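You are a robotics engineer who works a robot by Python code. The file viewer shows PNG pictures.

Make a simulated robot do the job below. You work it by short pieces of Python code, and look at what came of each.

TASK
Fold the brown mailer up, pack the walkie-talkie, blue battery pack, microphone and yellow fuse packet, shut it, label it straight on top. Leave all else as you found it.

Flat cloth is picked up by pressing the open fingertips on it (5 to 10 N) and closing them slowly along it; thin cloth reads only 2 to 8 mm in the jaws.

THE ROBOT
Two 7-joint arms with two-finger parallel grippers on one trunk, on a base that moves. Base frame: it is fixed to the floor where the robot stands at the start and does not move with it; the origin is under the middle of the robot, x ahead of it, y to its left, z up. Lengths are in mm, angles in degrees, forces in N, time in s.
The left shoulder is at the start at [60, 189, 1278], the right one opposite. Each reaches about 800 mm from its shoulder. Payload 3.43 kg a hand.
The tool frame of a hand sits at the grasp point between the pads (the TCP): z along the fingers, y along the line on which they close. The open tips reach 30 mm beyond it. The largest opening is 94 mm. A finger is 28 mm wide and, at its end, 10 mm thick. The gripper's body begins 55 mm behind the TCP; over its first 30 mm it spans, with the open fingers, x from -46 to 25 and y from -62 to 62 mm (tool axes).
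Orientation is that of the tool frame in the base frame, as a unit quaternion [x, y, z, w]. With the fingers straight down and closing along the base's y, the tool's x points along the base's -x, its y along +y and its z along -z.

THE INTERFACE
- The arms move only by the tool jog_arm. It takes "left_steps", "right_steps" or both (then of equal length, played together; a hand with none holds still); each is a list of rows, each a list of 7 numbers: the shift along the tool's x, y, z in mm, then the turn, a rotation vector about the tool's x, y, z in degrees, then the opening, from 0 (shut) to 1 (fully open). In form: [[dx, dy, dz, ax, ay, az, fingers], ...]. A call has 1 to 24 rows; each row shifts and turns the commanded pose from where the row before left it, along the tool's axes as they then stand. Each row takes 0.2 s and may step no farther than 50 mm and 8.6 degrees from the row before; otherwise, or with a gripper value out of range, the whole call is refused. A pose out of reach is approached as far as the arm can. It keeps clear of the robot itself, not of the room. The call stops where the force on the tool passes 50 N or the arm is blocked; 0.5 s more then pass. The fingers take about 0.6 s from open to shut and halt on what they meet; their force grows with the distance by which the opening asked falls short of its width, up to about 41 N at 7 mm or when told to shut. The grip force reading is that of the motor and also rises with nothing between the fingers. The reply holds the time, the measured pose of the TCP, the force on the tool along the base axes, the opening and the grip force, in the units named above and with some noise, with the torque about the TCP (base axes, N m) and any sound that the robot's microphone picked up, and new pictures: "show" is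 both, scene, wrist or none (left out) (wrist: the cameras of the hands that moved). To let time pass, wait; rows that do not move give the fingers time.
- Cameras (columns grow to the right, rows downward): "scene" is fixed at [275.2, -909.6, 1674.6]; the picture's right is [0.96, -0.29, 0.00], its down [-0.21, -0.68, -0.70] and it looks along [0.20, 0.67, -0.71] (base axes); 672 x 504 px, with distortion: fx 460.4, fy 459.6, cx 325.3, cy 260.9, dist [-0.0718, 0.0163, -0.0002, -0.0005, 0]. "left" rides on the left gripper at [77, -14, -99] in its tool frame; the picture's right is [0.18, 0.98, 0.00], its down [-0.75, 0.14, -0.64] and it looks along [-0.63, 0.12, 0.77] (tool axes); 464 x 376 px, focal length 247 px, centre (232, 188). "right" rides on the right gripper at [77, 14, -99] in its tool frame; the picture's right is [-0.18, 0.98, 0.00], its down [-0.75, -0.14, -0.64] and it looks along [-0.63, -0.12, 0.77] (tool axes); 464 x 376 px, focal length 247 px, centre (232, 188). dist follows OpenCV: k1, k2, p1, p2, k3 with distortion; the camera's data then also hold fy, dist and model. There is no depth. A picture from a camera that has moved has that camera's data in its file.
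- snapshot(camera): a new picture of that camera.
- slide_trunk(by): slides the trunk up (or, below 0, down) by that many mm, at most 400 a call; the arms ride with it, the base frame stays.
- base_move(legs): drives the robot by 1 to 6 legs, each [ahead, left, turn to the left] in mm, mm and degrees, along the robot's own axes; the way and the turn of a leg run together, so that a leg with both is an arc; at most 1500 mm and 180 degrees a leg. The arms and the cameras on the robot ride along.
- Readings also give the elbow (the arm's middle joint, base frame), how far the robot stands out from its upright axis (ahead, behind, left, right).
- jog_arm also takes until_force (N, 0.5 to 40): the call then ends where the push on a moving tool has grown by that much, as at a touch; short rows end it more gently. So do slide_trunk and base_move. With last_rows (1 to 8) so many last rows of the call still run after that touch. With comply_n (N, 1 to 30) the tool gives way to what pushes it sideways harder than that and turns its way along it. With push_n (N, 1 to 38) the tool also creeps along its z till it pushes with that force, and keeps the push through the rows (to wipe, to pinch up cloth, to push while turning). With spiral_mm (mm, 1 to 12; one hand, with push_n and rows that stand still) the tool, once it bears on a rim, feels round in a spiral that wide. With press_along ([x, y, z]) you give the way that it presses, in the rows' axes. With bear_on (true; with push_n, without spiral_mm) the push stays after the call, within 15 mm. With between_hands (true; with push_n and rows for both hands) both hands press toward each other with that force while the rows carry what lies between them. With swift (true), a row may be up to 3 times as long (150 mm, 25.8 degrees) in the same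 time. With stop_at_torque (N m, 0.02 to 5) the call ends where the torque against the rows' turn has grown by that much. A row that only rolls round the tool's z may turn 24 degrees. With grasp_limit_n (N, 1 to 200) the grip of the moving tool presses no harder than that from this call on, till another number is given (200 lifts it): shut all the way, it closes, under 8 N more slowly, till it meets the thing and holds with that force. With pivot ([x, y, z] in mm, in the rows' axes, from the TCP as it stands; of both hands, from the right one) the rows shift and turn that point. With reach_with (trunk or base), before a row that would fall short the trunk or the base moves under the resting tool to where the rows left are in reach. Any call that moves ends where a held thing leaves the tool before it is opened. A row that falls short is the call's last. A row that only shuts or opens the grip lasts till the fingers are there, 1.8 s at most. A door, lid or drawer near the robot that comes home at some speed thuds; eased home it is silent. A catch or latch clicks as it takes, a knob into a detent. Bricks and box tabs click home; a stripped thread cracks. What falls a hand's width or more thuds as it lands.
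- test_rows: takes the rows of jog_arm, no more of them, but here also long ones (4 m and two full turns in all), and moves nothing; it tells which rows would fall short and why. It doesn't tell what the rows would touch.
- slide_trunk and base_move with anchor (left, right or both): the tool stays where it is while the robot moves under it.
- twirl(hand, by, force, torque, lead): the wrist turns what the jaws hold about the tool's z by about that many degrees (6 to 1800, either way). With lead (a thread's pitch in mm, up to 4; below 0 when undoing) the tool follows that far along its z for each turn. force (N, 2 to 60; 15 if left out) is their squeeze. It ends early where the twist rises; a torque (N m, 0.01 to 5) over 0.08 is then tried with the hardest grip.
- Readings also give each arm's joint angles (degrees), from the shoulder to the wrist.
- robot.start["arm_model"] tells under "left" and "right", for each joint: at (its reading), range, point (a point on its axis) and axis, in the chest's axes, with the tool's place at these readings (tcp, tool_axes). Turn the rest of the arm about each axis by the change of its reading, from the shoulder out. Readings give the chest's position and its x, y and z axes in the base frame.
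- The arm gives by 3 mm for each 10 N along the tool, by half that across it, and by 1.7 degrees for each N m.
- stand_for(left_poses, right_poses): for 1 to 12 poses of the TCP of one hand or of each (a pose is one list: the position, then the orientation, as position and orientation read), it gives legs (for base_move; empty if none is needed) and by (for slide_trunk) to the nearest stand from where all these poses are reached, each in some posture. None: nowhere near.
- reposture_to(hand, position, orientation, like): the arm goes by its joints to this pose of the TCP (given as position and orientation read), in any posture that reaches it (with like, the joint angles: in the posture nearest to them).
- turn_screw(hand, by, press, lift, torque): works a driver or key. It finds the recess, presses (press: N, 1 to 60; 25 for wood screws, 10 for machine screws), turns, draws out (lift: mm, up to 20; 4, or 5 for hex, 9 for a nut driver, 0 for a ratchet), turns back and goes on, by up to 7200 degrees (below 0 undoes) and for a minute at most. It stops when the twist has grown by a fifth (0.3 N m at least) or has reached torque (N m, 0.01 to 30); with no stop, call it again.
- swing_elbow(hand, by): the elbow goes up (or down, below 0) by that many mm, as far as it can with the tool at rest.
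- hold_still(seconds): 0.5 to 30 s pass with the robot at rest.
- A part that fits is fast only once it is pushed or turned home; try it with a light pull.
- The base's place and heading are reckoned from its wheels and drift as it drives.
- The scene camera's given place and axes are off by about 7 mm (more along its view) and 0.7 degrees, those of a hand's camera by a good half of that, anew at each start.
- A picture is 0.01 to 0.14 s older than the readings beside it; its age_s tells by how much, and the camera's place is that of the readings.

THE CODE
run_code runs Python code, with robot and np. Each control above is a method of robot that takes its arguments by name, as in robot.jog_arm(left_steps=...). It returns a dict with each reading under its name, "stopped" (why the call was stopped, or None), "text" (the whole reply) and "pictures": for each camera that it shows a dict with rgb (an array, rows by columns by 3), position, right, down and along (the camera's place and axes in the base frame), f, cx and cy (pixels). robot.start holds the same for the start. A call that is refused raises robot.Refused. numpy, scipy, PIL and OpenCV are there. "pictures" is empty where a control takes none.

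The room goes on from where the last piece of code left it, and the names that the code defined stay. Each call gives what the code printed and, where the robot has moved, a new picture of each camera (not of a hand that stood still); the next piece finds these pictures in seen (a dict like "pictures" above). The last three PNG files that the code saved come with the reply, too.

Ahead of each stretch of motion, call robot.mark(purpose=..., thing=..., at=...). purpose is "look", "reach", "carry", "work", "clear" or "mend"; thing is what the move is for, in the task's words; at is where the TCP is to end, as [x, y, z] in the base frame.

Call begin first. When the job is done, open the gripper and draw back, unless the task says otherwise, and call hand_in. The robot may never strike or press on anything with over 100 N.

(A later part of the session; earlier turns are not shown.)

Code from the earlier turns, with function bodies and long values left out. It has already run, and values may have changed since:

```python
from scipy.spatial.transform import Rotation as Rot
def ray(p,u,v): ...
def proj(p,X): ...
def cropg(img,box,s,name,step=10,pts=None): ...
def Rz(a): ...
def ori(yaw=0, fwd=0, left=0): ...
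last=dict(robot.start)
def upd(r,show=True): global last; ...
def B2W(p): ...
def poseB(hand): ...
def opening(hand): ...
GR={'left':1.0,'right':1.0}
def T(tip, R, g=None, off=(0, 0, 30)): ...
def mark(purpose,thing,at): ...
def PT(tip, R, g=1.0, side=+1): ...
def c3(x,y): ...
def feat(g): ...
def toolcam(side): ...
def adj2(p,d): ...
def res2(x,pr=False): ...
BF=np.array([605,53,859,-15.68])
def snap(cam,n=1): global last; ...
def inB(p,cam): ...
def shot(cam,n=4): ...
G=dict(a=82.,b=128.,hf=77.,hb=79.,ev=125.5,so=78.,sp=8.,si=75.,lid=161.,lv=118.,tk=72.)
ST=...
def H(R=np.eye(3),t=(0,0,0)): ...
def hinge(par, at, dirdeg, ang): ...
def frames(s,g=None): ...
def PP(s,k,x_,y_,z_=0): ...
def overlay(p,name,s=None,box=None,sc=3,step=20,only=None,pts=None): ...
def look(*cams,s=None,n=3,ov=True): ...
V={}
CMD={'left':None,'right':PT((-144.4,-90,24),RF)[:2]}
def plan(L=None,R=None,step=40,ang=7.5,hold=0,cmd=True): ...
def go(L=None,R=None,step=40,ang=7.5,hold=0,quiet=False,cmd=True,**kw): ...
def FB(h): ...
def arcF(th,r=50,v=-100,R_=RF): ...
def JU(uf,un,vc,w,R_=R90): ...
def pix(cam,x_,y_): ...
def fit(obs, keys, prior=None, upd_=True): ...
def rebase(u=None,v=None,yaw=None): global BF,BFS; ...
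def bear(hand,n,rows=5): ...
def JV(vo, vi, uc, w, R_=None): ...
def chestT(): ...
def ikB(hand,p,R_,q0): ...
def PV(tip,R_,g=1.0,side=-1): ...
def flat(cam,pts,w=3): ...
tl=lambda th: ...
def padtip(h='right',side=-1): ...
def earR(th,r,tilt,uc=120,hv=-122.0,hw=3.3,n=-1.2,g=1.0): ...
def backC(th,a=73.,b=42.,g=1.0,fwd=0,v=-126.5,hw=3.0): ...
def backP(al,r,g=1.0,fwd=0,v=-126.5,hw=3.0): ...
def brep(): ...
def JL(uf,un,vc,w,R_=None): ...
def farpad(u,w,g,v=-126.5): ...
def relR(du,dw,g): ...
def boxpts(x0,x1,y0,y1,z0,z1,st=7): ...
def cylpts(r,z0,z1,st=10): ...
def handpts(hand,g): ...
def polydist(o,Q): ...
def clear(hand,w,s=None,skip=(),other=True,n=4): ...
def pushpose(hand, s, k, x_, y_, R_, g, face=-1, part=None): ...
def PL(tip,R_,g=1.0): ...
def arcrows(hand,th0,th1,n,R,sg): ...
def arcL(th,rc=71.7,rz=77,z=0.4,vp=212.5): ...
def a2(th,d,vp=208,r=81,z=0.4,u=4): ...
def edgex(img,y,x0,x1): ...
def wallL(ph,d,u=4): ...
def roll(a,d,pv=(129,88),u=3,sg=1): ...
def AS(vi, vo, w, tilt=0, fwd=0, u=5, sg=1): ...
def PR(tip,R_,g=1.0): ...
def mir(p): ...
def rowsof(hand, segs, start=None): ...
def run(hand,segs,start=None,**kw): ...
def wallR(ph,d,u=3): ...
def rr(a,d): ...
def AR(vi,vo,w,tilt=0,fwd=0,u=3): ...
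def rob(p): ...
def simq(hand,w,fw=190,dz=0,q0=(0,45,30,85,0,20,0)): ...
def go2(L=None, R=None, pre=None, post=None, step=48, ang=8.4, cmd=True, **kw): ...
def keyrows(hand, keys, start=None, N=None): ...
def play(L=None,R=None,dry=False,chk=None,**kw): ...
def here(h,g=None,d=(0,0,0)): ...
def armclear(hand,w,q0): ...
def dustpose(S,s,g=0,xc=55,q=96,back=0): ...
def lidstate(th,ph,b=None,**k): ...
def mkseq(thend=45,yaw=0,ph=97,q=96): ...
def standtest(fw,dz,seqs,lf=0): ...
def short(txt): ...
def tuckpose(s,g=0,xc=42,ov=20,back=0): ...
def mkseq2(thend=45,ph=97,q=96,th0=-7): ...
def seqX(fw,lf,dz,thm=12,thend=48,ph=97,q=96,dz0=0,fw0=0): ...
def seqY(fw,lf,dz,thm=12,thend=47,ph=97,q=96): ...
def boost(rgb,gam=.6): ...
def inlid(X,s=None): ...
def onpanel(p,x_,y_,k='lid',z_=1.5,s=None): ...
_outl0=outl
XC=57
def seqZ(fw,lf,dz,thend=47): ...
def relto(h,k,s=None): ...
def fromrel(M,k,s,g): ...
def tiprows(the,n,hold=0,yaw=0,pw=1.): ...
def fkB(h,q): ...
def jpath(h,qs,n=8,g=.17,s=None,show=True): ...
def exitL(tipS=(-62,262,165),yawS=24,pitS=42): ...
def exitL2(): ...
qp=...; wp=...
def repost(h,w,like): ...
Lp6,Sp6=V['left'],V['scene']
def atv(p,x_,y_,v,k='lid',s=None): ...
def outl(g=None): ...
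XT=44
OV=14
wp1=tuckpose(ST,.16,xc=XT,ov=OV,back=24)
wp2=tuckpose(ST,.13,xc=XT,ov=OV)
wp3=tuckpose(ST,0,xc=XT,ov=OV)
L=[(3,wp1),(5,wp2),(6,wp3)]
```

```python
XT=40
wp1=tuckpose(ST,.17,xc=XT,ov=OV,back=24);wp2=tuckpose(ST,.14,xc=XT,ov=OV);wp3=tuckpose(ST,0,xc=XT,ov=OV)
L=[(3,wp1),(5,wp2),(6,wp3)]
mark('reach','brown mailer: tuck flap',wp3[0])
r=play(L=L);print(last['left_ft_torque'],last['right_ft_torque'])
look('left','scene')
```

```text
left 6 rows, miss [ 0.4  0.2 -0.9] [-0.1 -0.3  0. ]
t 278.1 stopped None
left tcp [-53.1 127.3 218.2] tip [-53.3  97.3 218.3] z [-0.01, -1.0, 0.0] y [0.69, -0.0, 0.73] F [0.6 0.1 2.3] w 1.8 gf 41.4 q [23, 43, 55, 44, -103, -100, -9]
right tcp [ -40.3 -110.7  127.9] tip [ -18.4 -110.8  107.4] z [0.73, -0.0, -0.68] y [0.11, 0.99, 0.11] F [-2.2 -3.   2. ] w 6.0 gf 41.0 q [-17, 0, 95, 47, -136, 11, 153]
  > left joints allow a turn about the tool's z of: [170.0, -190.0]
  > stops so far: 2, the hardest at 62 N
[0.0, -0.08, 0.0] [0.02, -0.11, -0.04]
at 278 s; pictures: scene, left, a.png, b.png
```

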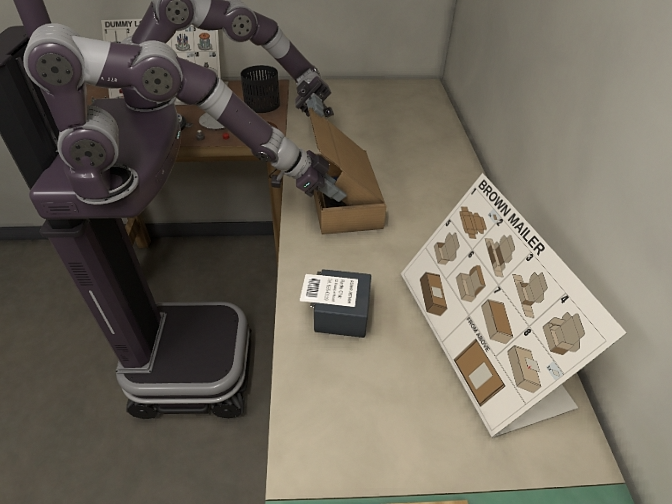

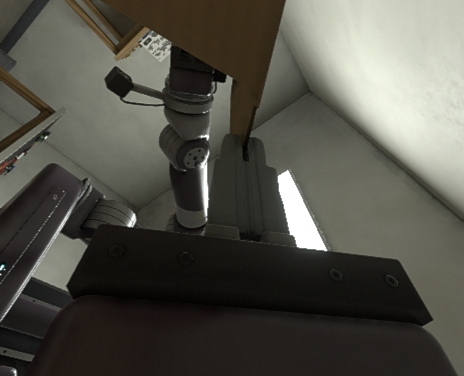

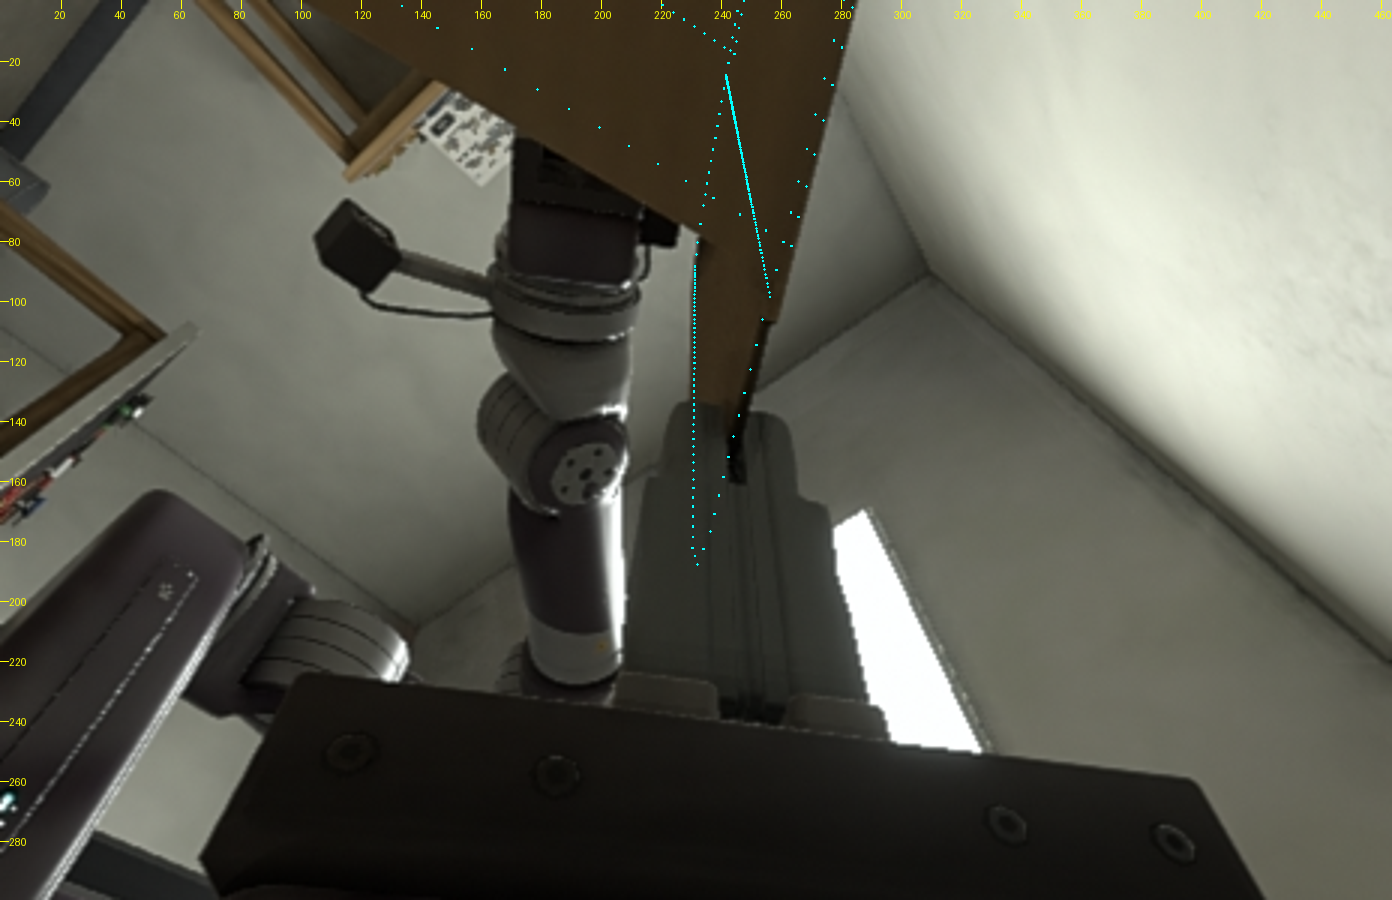

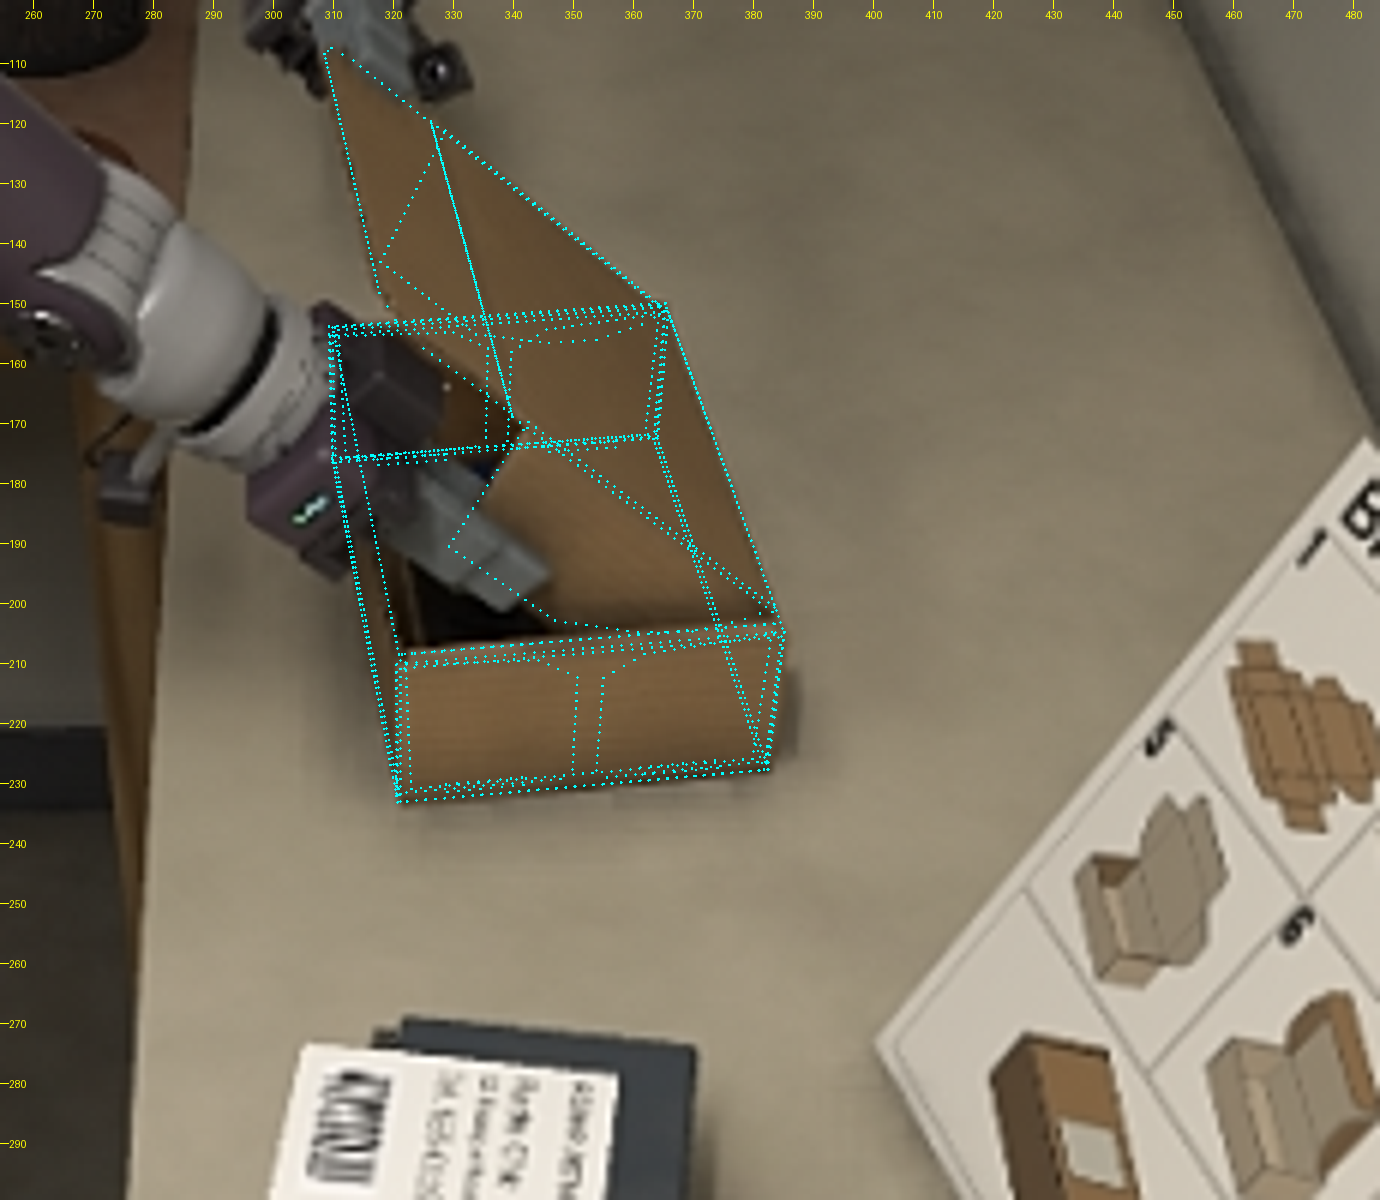

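```python
Lp7=V['left']
p,R_=poseB('left')
P=np.array([p+R_@np.array(a) for a in [(14,0,30),(14,-11,30),(14,11,30),(14,0,10),(14,-15,8),(14,15,8),(25,-62,-55),(25,62,-55)]])
print(np.round(proj(Lp7,P),1))
overlay(dict(Lp7,rgb=boost(Lp7['rgb'],.55)),'a.png',None,(190,40,300,190),8,10,only=('tk','lid','dL'),pts=P[:6])
for a in [(110,0),(170,40),(233,79),(257,107)]: print(a,atv(Lp7,*a,116),atv(Lp7,*a,119.5))
for a in [(180,8),(220,35),(265,66),(264,76)]: print(a,atv(Lp6,*a,116),atv(Lp6,*a,119.5))
```

```text
[[245.6 130.6]
 [226.9 127.3]
 [264.  133.8]
 [247.1 148.8]
 [218.3 146.1]
 [275.5 155.5]
 [ 35.  206.5]
 [453.9 258.8]]
(110, 0) [135.4 116.   63.5] [135.  119.5  62.2]
(170, 40) [144.5 116.   41.4] [143.7 119.5  40.8]
(233, 79) [154.7 116.   13.6] [153.6 119.5  13.8]
(257, 107) [165.2 116.    0. ] [163.8 119.5   0.6]
(180, 8) [132.2 116.   70.1] [132.5 119.5  68.8]
(220, 35) [143.  116.   38.6] [143.1 119.5  37.8]
(265, 66) [156.1 116.    1.4] [155.9 119.5   1.3]
(264, 76) [162.9 116.    0.4] [162.6 119.5   0.3]
at 278 s; pictures: a.png
```

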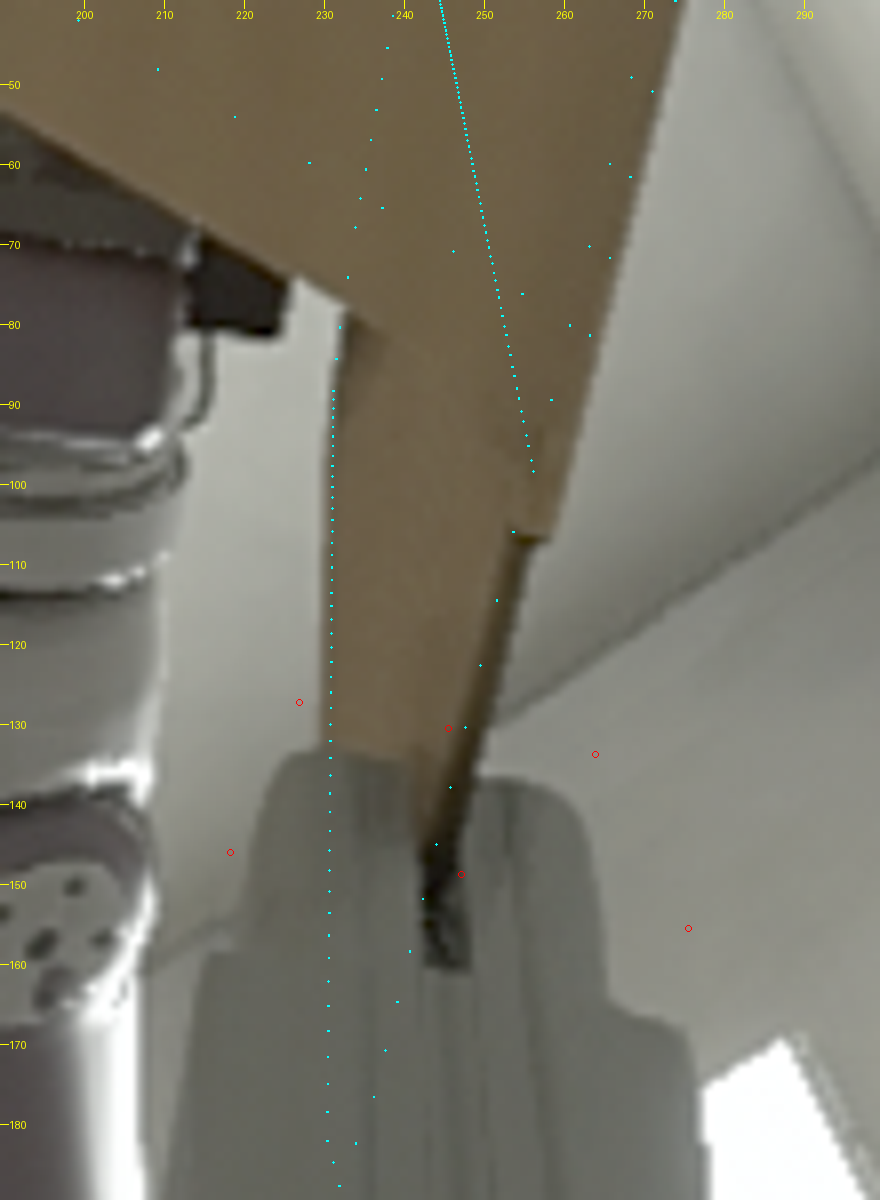

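```python
G['lid']=162.5
def outl(g=None):
    O=_outl0(g);dust=[(0,4),(13,8),(33,19),(49,36),(68,67),(68,132.5),(0,156.5)]
    O['dL']=[(p,-q) for p,q in dust];O['dR']=list(dust)
    O['tk']=[(0,-115),(48,-115),(62,-109),(68,-96),(68,96),(62,109),(48,115),(0,115)];return O
MT=relto('left','tk');print(MT[:3,3])
s47=dict(ST,lid=47.5)
r1=dustpose('R',dict(s47,dR=92),.17,xc=XC,q=97);r1b=dustpose('R',dict(s47,dR=91),.18,xc=XC+4,q=102);r2=dustpose('R',dict(s47,dR=92),.17,xc=XC+24,q=97+31)
tpr=r2[0]+30*r2[1][:,2];print(tpr)
GR['right']=.17;ST['dR']=90
R=[(1,r1),(2,r1b),(5,r2),(8,T((-100,-112,112),ori(0,38),.1)),(11,T((-140,-95,135),ori(0,27),0))]
sq=play(R=R,dry=True)
```

```text
[ 37.6 130.2   0.4]
[ -58.4 -116.7  108.6]
right 11 rows; longest 17.6 mm 6.3 deg
right {'dR': (4.2, 1, 'f-'), 'tk': (10.8, 1, 'body'), 'pR': (13.5, 2, 'f-'), 'f': (19.9, 6, 'f-')}
every row is in reach
at 278 s; pictures: scene
```

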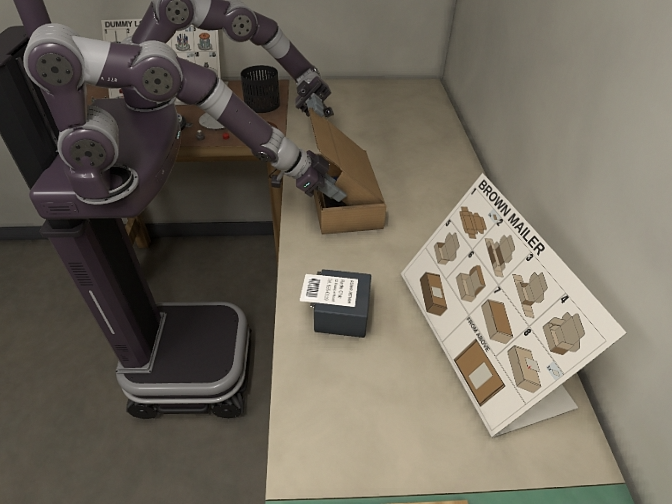

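```python
def tst(th,tk,b): return dict(ST,b=b,lid=th+90-b,tk=tk)
n0=8;n=15
f=np.r_[.04,np.linspace(.11,.97,n-2),1]
ss=[tst(46.4+(61.5-46.4)*x,96*x,89.5-2*x) for x in f]
L=[(n0,here('left',0))]+[(n0+1+i,fromrel(MT,'tk',s,0)) for i,s in enumerate(ss)]
CMD['left']=None;L[0]=(n0,here('left',0))
R=[(1,r1),(2,r1b),(5,r2),(8,T((-102,-112,112),ori(0,38),.1)),(11,T((-145,-95,135),ori(0,27),0))]
pl={};sq={}
for h,w in (('left',L),('right',R)): pl[h],sq[h]=keyrows(h,w,N=n0+n)
for i in range(n0,n0+n,2):
    s=ss[i-n0];print(i+1,clear('right',sq['right'][i],s,other=sq['left'][i],n=2),clear('left',sq['left'][i],s,skip=('tk',),other=None,n=2))
print(np.linalg.norm(np.array(pl['left'])[:,3:6],axis=1).max(), np.round(pl['left'][:10],1))
print(robot.test_rows(left_steps=pl['left'],right_steps=pl['right'])['text'])
print(PP(ss[-1],'tk',68,0,-1.5))
```

```text
9 [(48.7, 'body', 'tk'), (52.2, 'f-', 'dR')] [(23.5, 'f+', 'lid'), (23.5, 'f-', 'lid')]
11 [(50.0, 'body', 'tk'), (65.8, 'f+', 'tk')] [(23.2, 'f+', 'lid'), (23.2, 'f-', 'lid')]
13 [(48.1, 'f+', 'tk'), (48.1, 'f-', 'tk')] [(22.9, 'f+', 'lid'), (22.9, 'f-', 'lid')]
15 [(34.9, 'f+', 'tk'), (34.9, 'f-', 'tk')] [(21.1, 'f-', 'dL'), (22.6, 'f+', 'lid')]
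17 [(28.4, 'f+', 'tk'), (28.4, 'f-', 'tk')] [(15.3, 'f-', 'dL'), (22.3, 'f+', 'lid')]
19 [(38.8, 'f+', 'tk'), (38.8, 'f-', 'tk')] [(9.3, 'f-', 'dL'), (19.6, 'f+', 'dL')]
21 [(57.6, 'f-', 'tk'), (57.7, 'f+', 'tk')] [(4.3, 'f-', 'dL'), (14.7, 'f+', 'dL')]
23 [(68.8, 'f+', 'tk'), (68.8, 'f-', 'tk')] [(1.1, 'f-', 'dL'), (10.9, 'f+', 'dL')]
7.962166666666697 [[ 0.   0.   0.  -0.  -0.   0.   0. ]
 [ 0.   0.   0.   0.   0.   0.   0. ]
 [ 0.   0.   0.   0.   0.   0.   0. ]
 [ 0.   0.   0.   0.   0.   0.   0. ]
 [ 0.   0.   0.   0.   0.   0.   0. ]
 [ 0.   0.   0.   0.   0.   0.   0. ]
 [ 0.   0.   0.   0.   0.   0.   0. ]
 [ 0.   0.   0.   0.   0.   0.   0. ]
 [ 0.2 -4.6 -0.   0.  -0.   4.4  0. ]
 [ 0.3 -8.  -0.   0.  -0.   7.8  0. ]]
every row is in reach
[-76.3  -2.7  95.7]
at 278 s; pictures: scene
```

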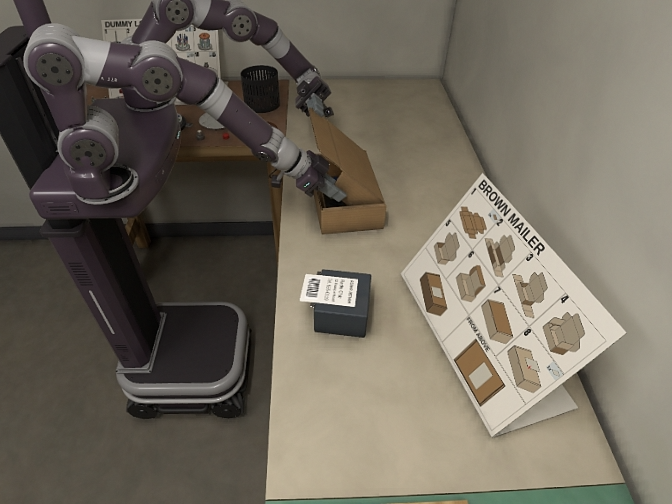

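```python
mark('work','brown mailer: tuck flap',L[-1][1][0])
r=play(L,R);ST.update(ss[-1]);print(last['left_ft_torque'])
look('left','right','scene')
```

```text
left 23 rows, miss [-2.   0.6  1.2] [0.1 0.6 0.2]
right 23 rows, miss [1.1 1.6 0.9] [ 0.1 -0.3  0. ]
t 283.6 stopped None
left tcp [-64.  128.  124.3] tip [-64.2  98.  124.2] z [-0.01, -1.0, -0.0] y [-0.92, 0.01, 0.39] F [-1.   2.8  1.6] w 1.8 gf 40.6 q [23, 59, 64, 17, -104, -100, -120]
right tcp [-157.5  -93.4  162.6] tip [-143.7  -93.4  135.9] z [0.46, 0.0, -0.89] y [-0.0, 1.0, 0.0] F [-0.8 -0.8 -0.2] w 0.0 gf 31.6 q [-22, 4, 47, 106, -119, 8, 132]
  > left joints allow a turn about the tool's z of: [50.0, -310.0]
  > right joints allow a turn about the tool's z of: [120.0, -330.0]
  > stops so far: 2, the hardest at 62 N
[-0.11, 0.16, 0.06]
at 284 s; pictures: scene, right, left, a.png, b.png, c.png
```

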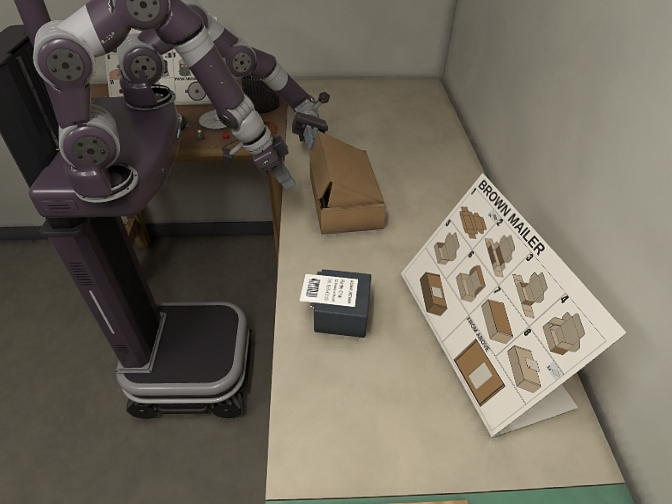

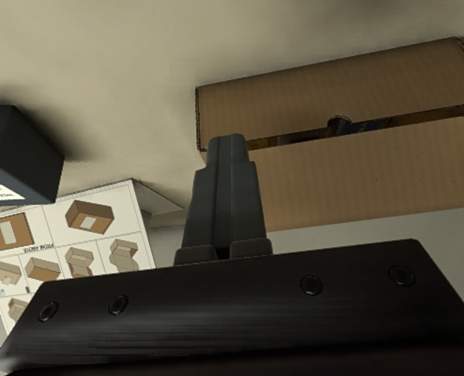

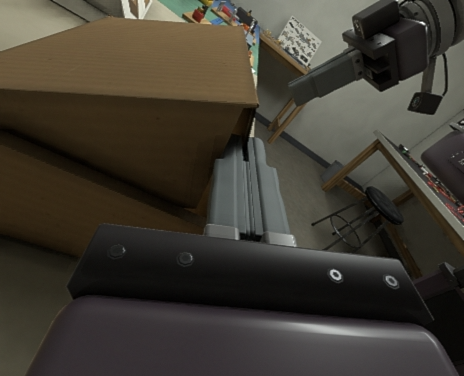

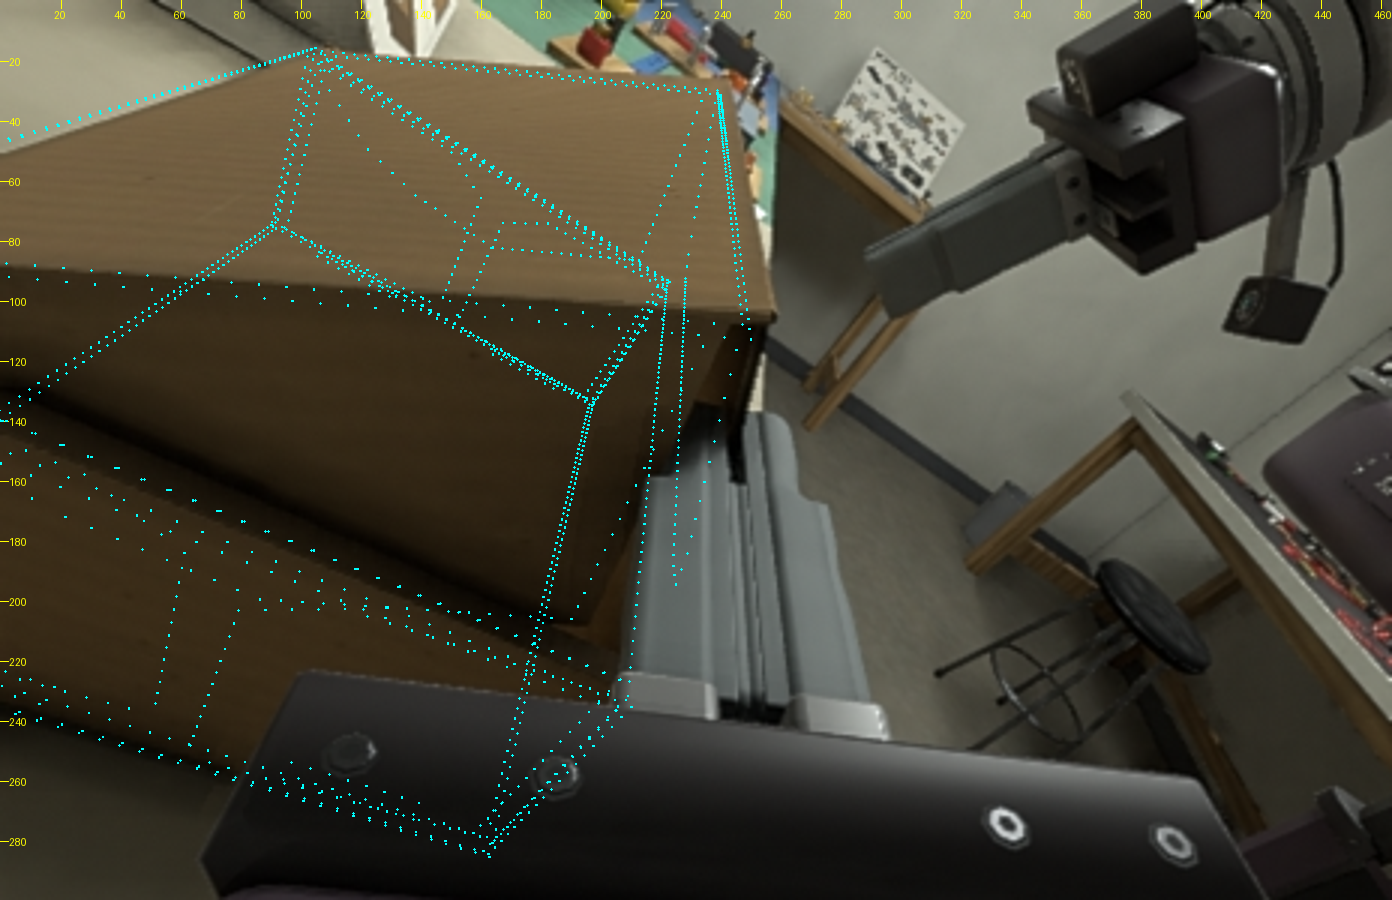

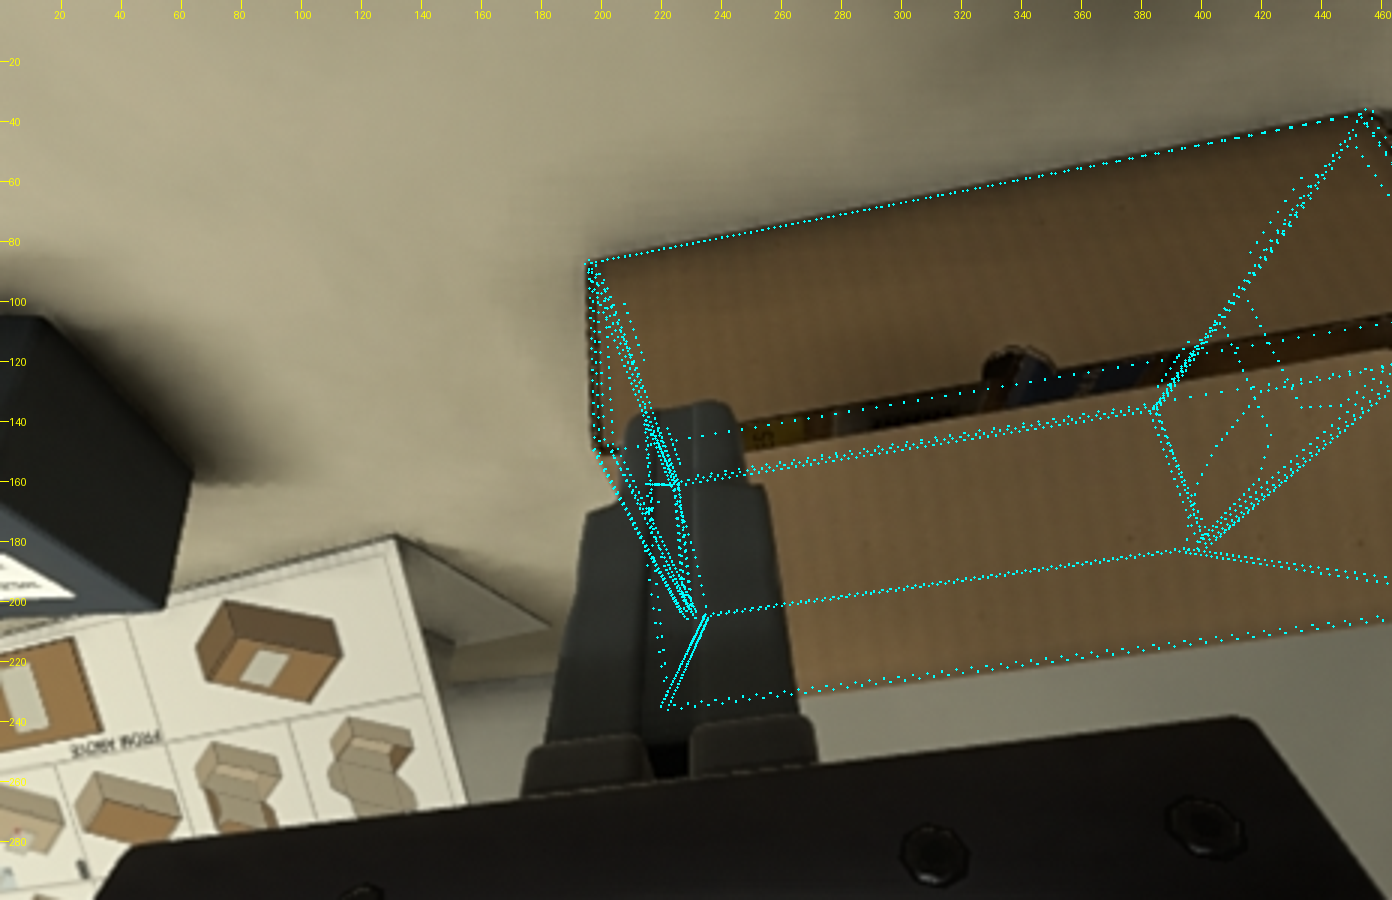

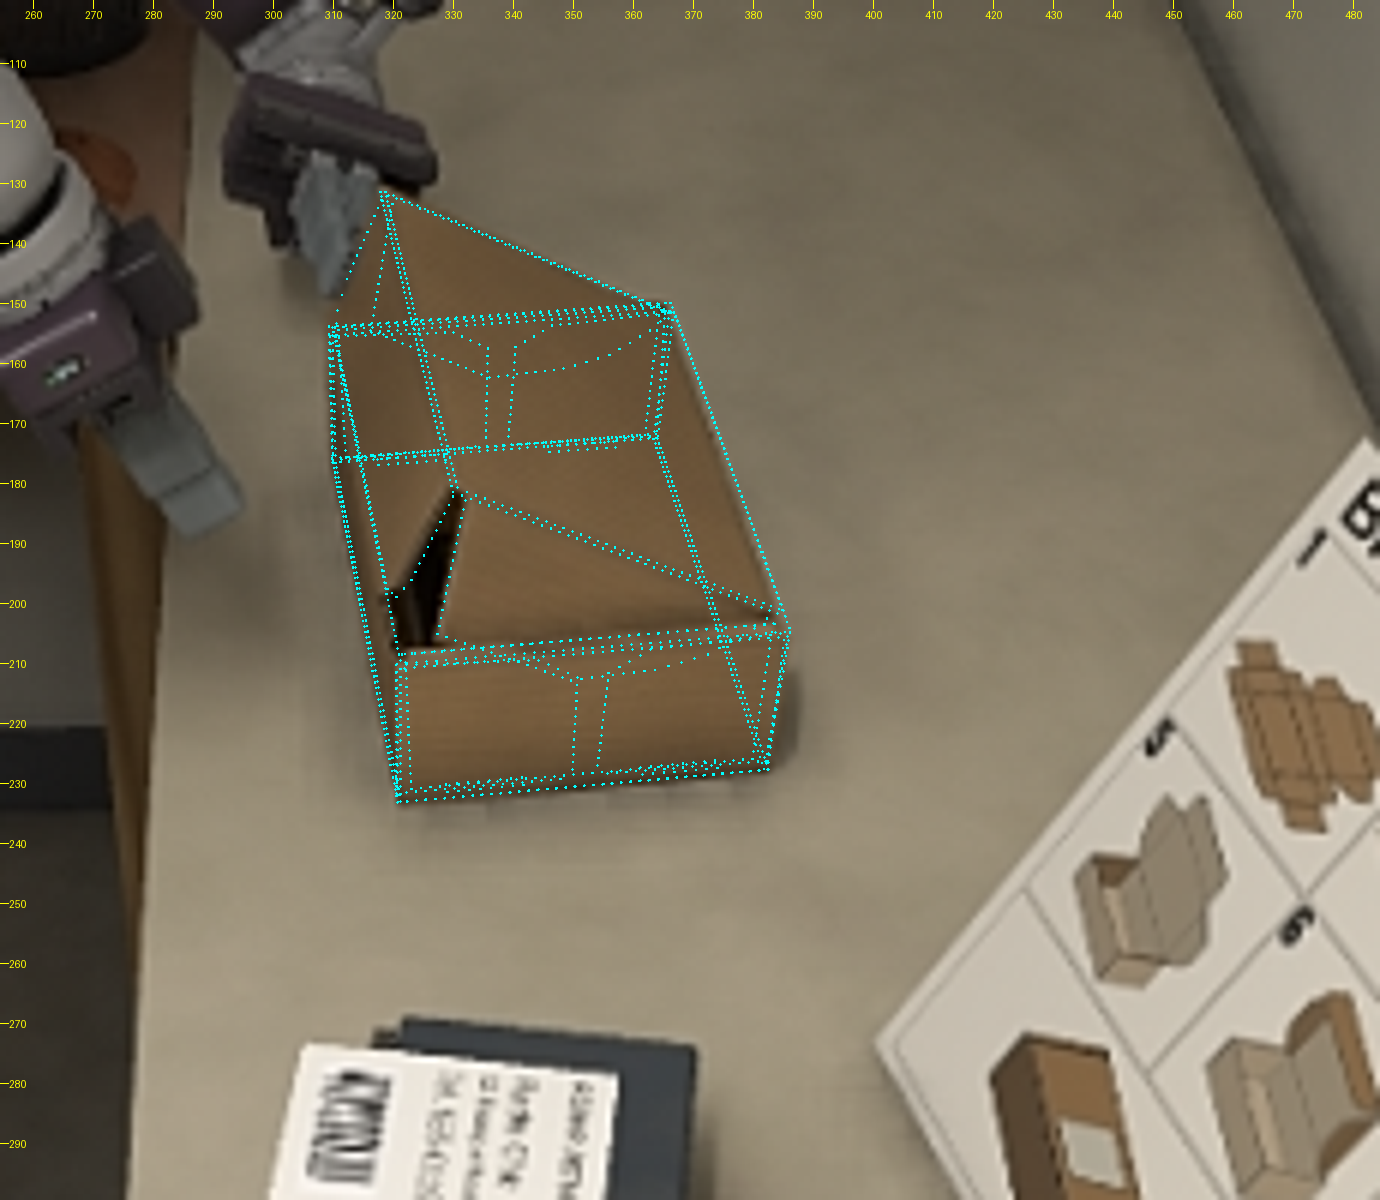

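```python
Lp8,Rp8,Sp8=V['left'],V['right'],V['scene']
cropg(boost(Lp8['rgb'],.45),(160,80,300,245),7,'a.png',10)
cropg(boost(Rp8['rgb'],.55),(185,90,464,180),5,'b.png',10)
Sp8=shot('scene',10)
cropg(boost(Sp8['rgb'],.6),(300,165,350,240),16,'c.png',5)
for v in (-60,0,60):
    print(v,'flap edge outer',np.round(proj(Rp8,PP(ST,'tk',68,v,-1.5))[0],1),'wall top inner',np.round(proj(Rp8,PP(ST,'f',G['hf'],-v,1.5))[0],1),'outer',np.round(proj(Rp8,PP(ST,'f',G['hf'],-v,-1.5))[0],1))
print(Rp8['position'],relto('left','tk')[:3,3])
```

```text
-60 flap edge outer [272.8 151. ] wall top inner [270.1 138.8] outer [270.1 136.9]
0 flap edge outer [344.4 139.6] wall top inner [338.3 127.6] outer [339.1 125.5]
60 flap edge outer [420.6 127.5] wall top inner [410.7 115.6] outer [412.5 113.3]
[-265.   -78.   206.3] [ 37.2 130.8  -2. ]
at 284 s; pictures: a.png, b.png, c.png
```

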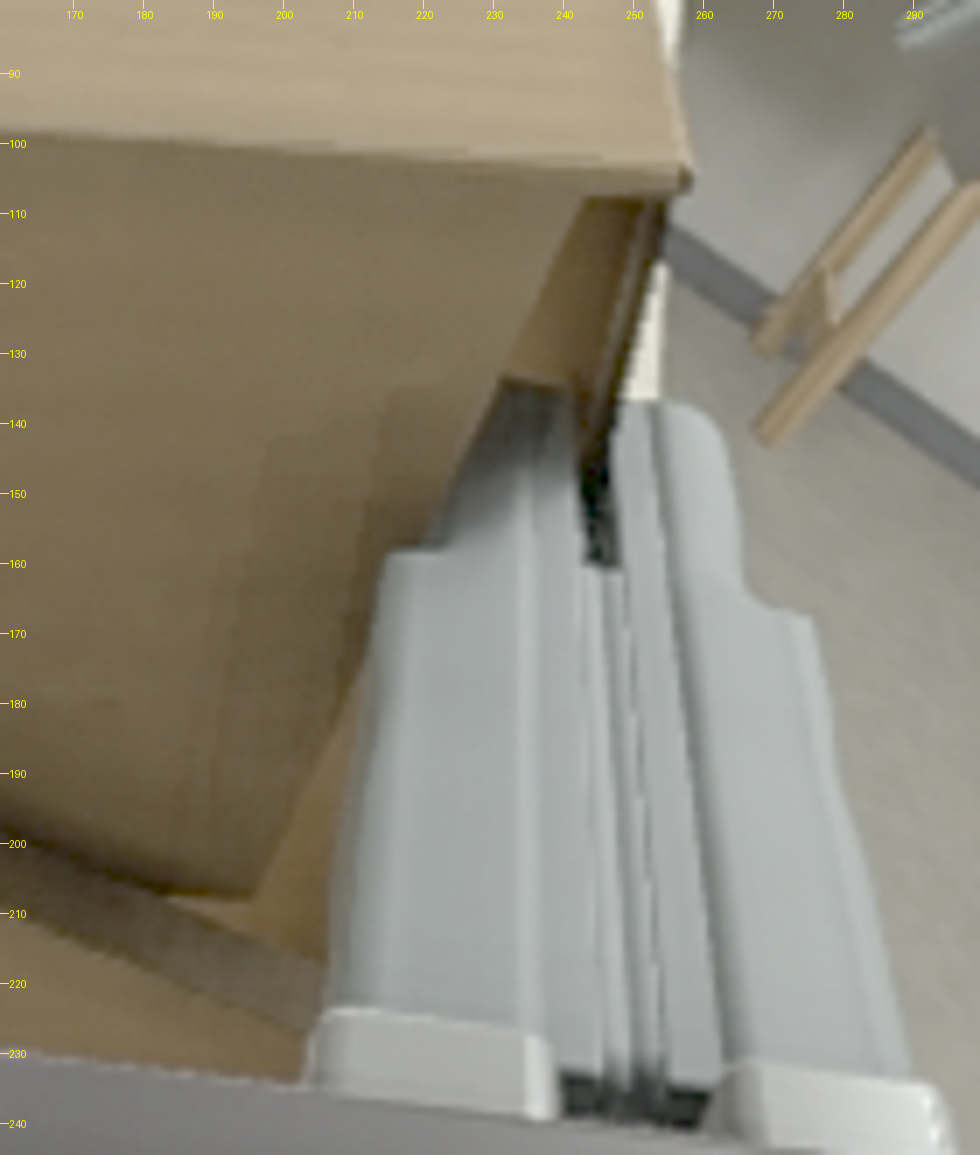

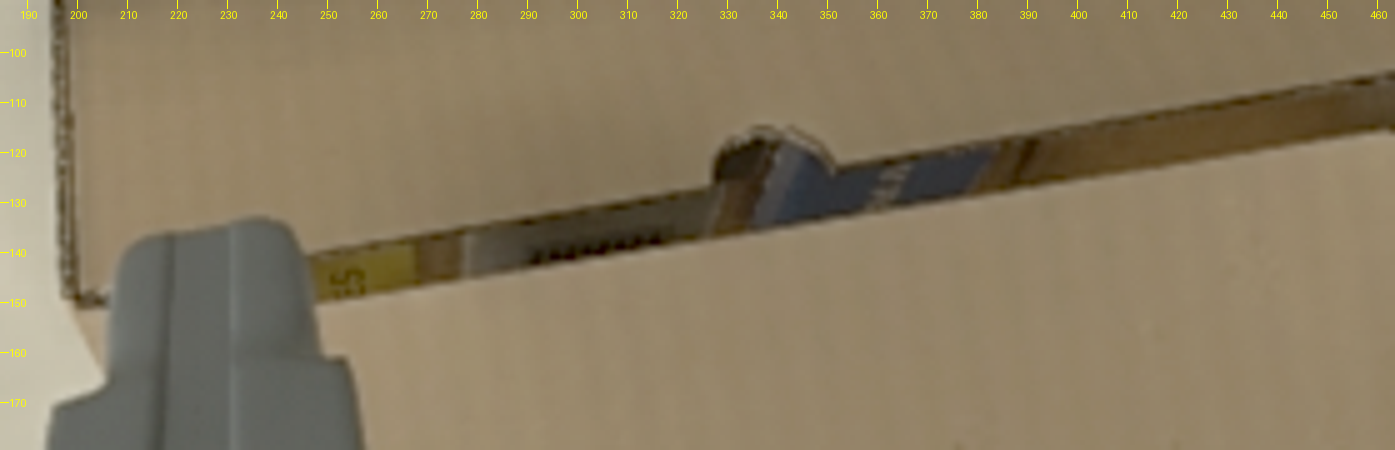

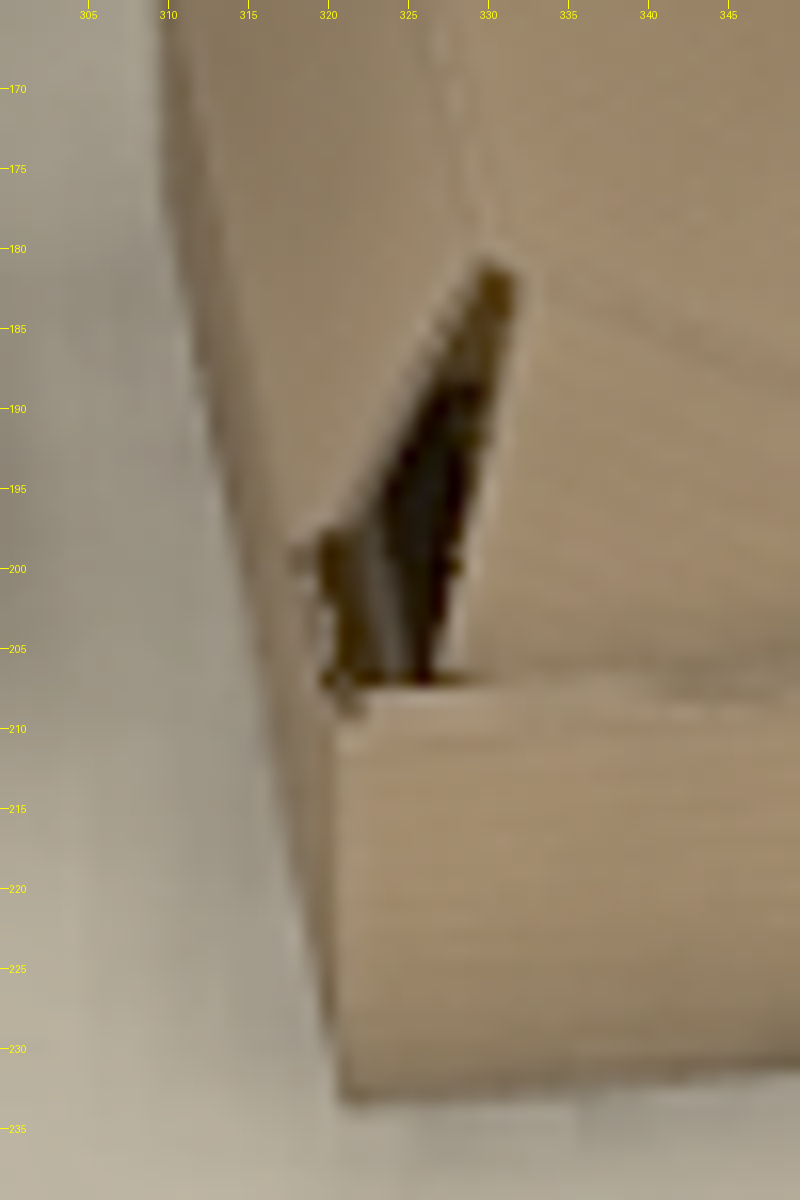

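```python
G['tk']=69.5
def edge_now():
    p,R_=poseB('left');F=H(R_,p)@np.linalg.inv(MT);return [(F@np.array([G['tk'],y,-1.5,1]))[:3] for y in (95,0,-95)]
print(edge_now())
for th,tk,b in [(64,99.5,85),(64,99.5,84.5),(64.2,100,85)]:
    s=tst(th,tk,b);print(PP(s,'tk',G['tk'],0,-1.5))
s1=tst(64.2,100,85)
CMD['left']=None
w=fromrel(MT,'tk',s1,0);print(w[0]-poseB('left')[0])
mark('work','brown mailer: tuck flap',w[0])
r=play(L=[(3,w)]);ST.update(s1);print(last['left_ft_torque'],edge_now())
look('left','right','scene')
```

```text
[array([-78.4,  92.9,  95.6]), array([-78.8,  -2.1,  95.4]), array([-79.2, -97.1,  95.3])]
[-69.8  -2.8  85.2]
[-69.2  -2.8  85.2]
[-69.3  -2.8  84.5]
[ 6.2 -0.6 -9.7]
left 3 rows, miss [ 2.1 -1.   0.8] [ 0.4  0.2 -0.4]
t 284.9 stopped None
left tcp [-55.8 126.4 115.4] tip [-56.3  96.4 115.2] z [-0.02, -1.0, -0.01] y [-0.96, 0.01, 0.27] F [-0.5  0.  -0.1] w 1.8 gf 40.8 q [23, 63, 60, 16, -104, -101, -126]
right tcp [-156.9  -94.3  162.8] tip [-143.2  -94.2  136.1] z [0.46, 0.0, -0.89] y [-0.0, 1.0, 0.0] F [ 0.1  1.2 -0.9] w 0.0 gf 32.0 q [-22, 4, 47, 106, -117, 8, 131]
  > left joints allow a turn about the tool's z of: [50.0, -310.0]
  > stops so far: 2, the hardest at 62 N
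[0.21, 0.41, -0.23] [array([-66.9,  91.6,  85. ]), array([-68.3,  -3.4,  84.3]), array([-69.7, -98.4,  83.6])]
at 285 s; pictures: scene, left, a.png, b.png, c.png
```

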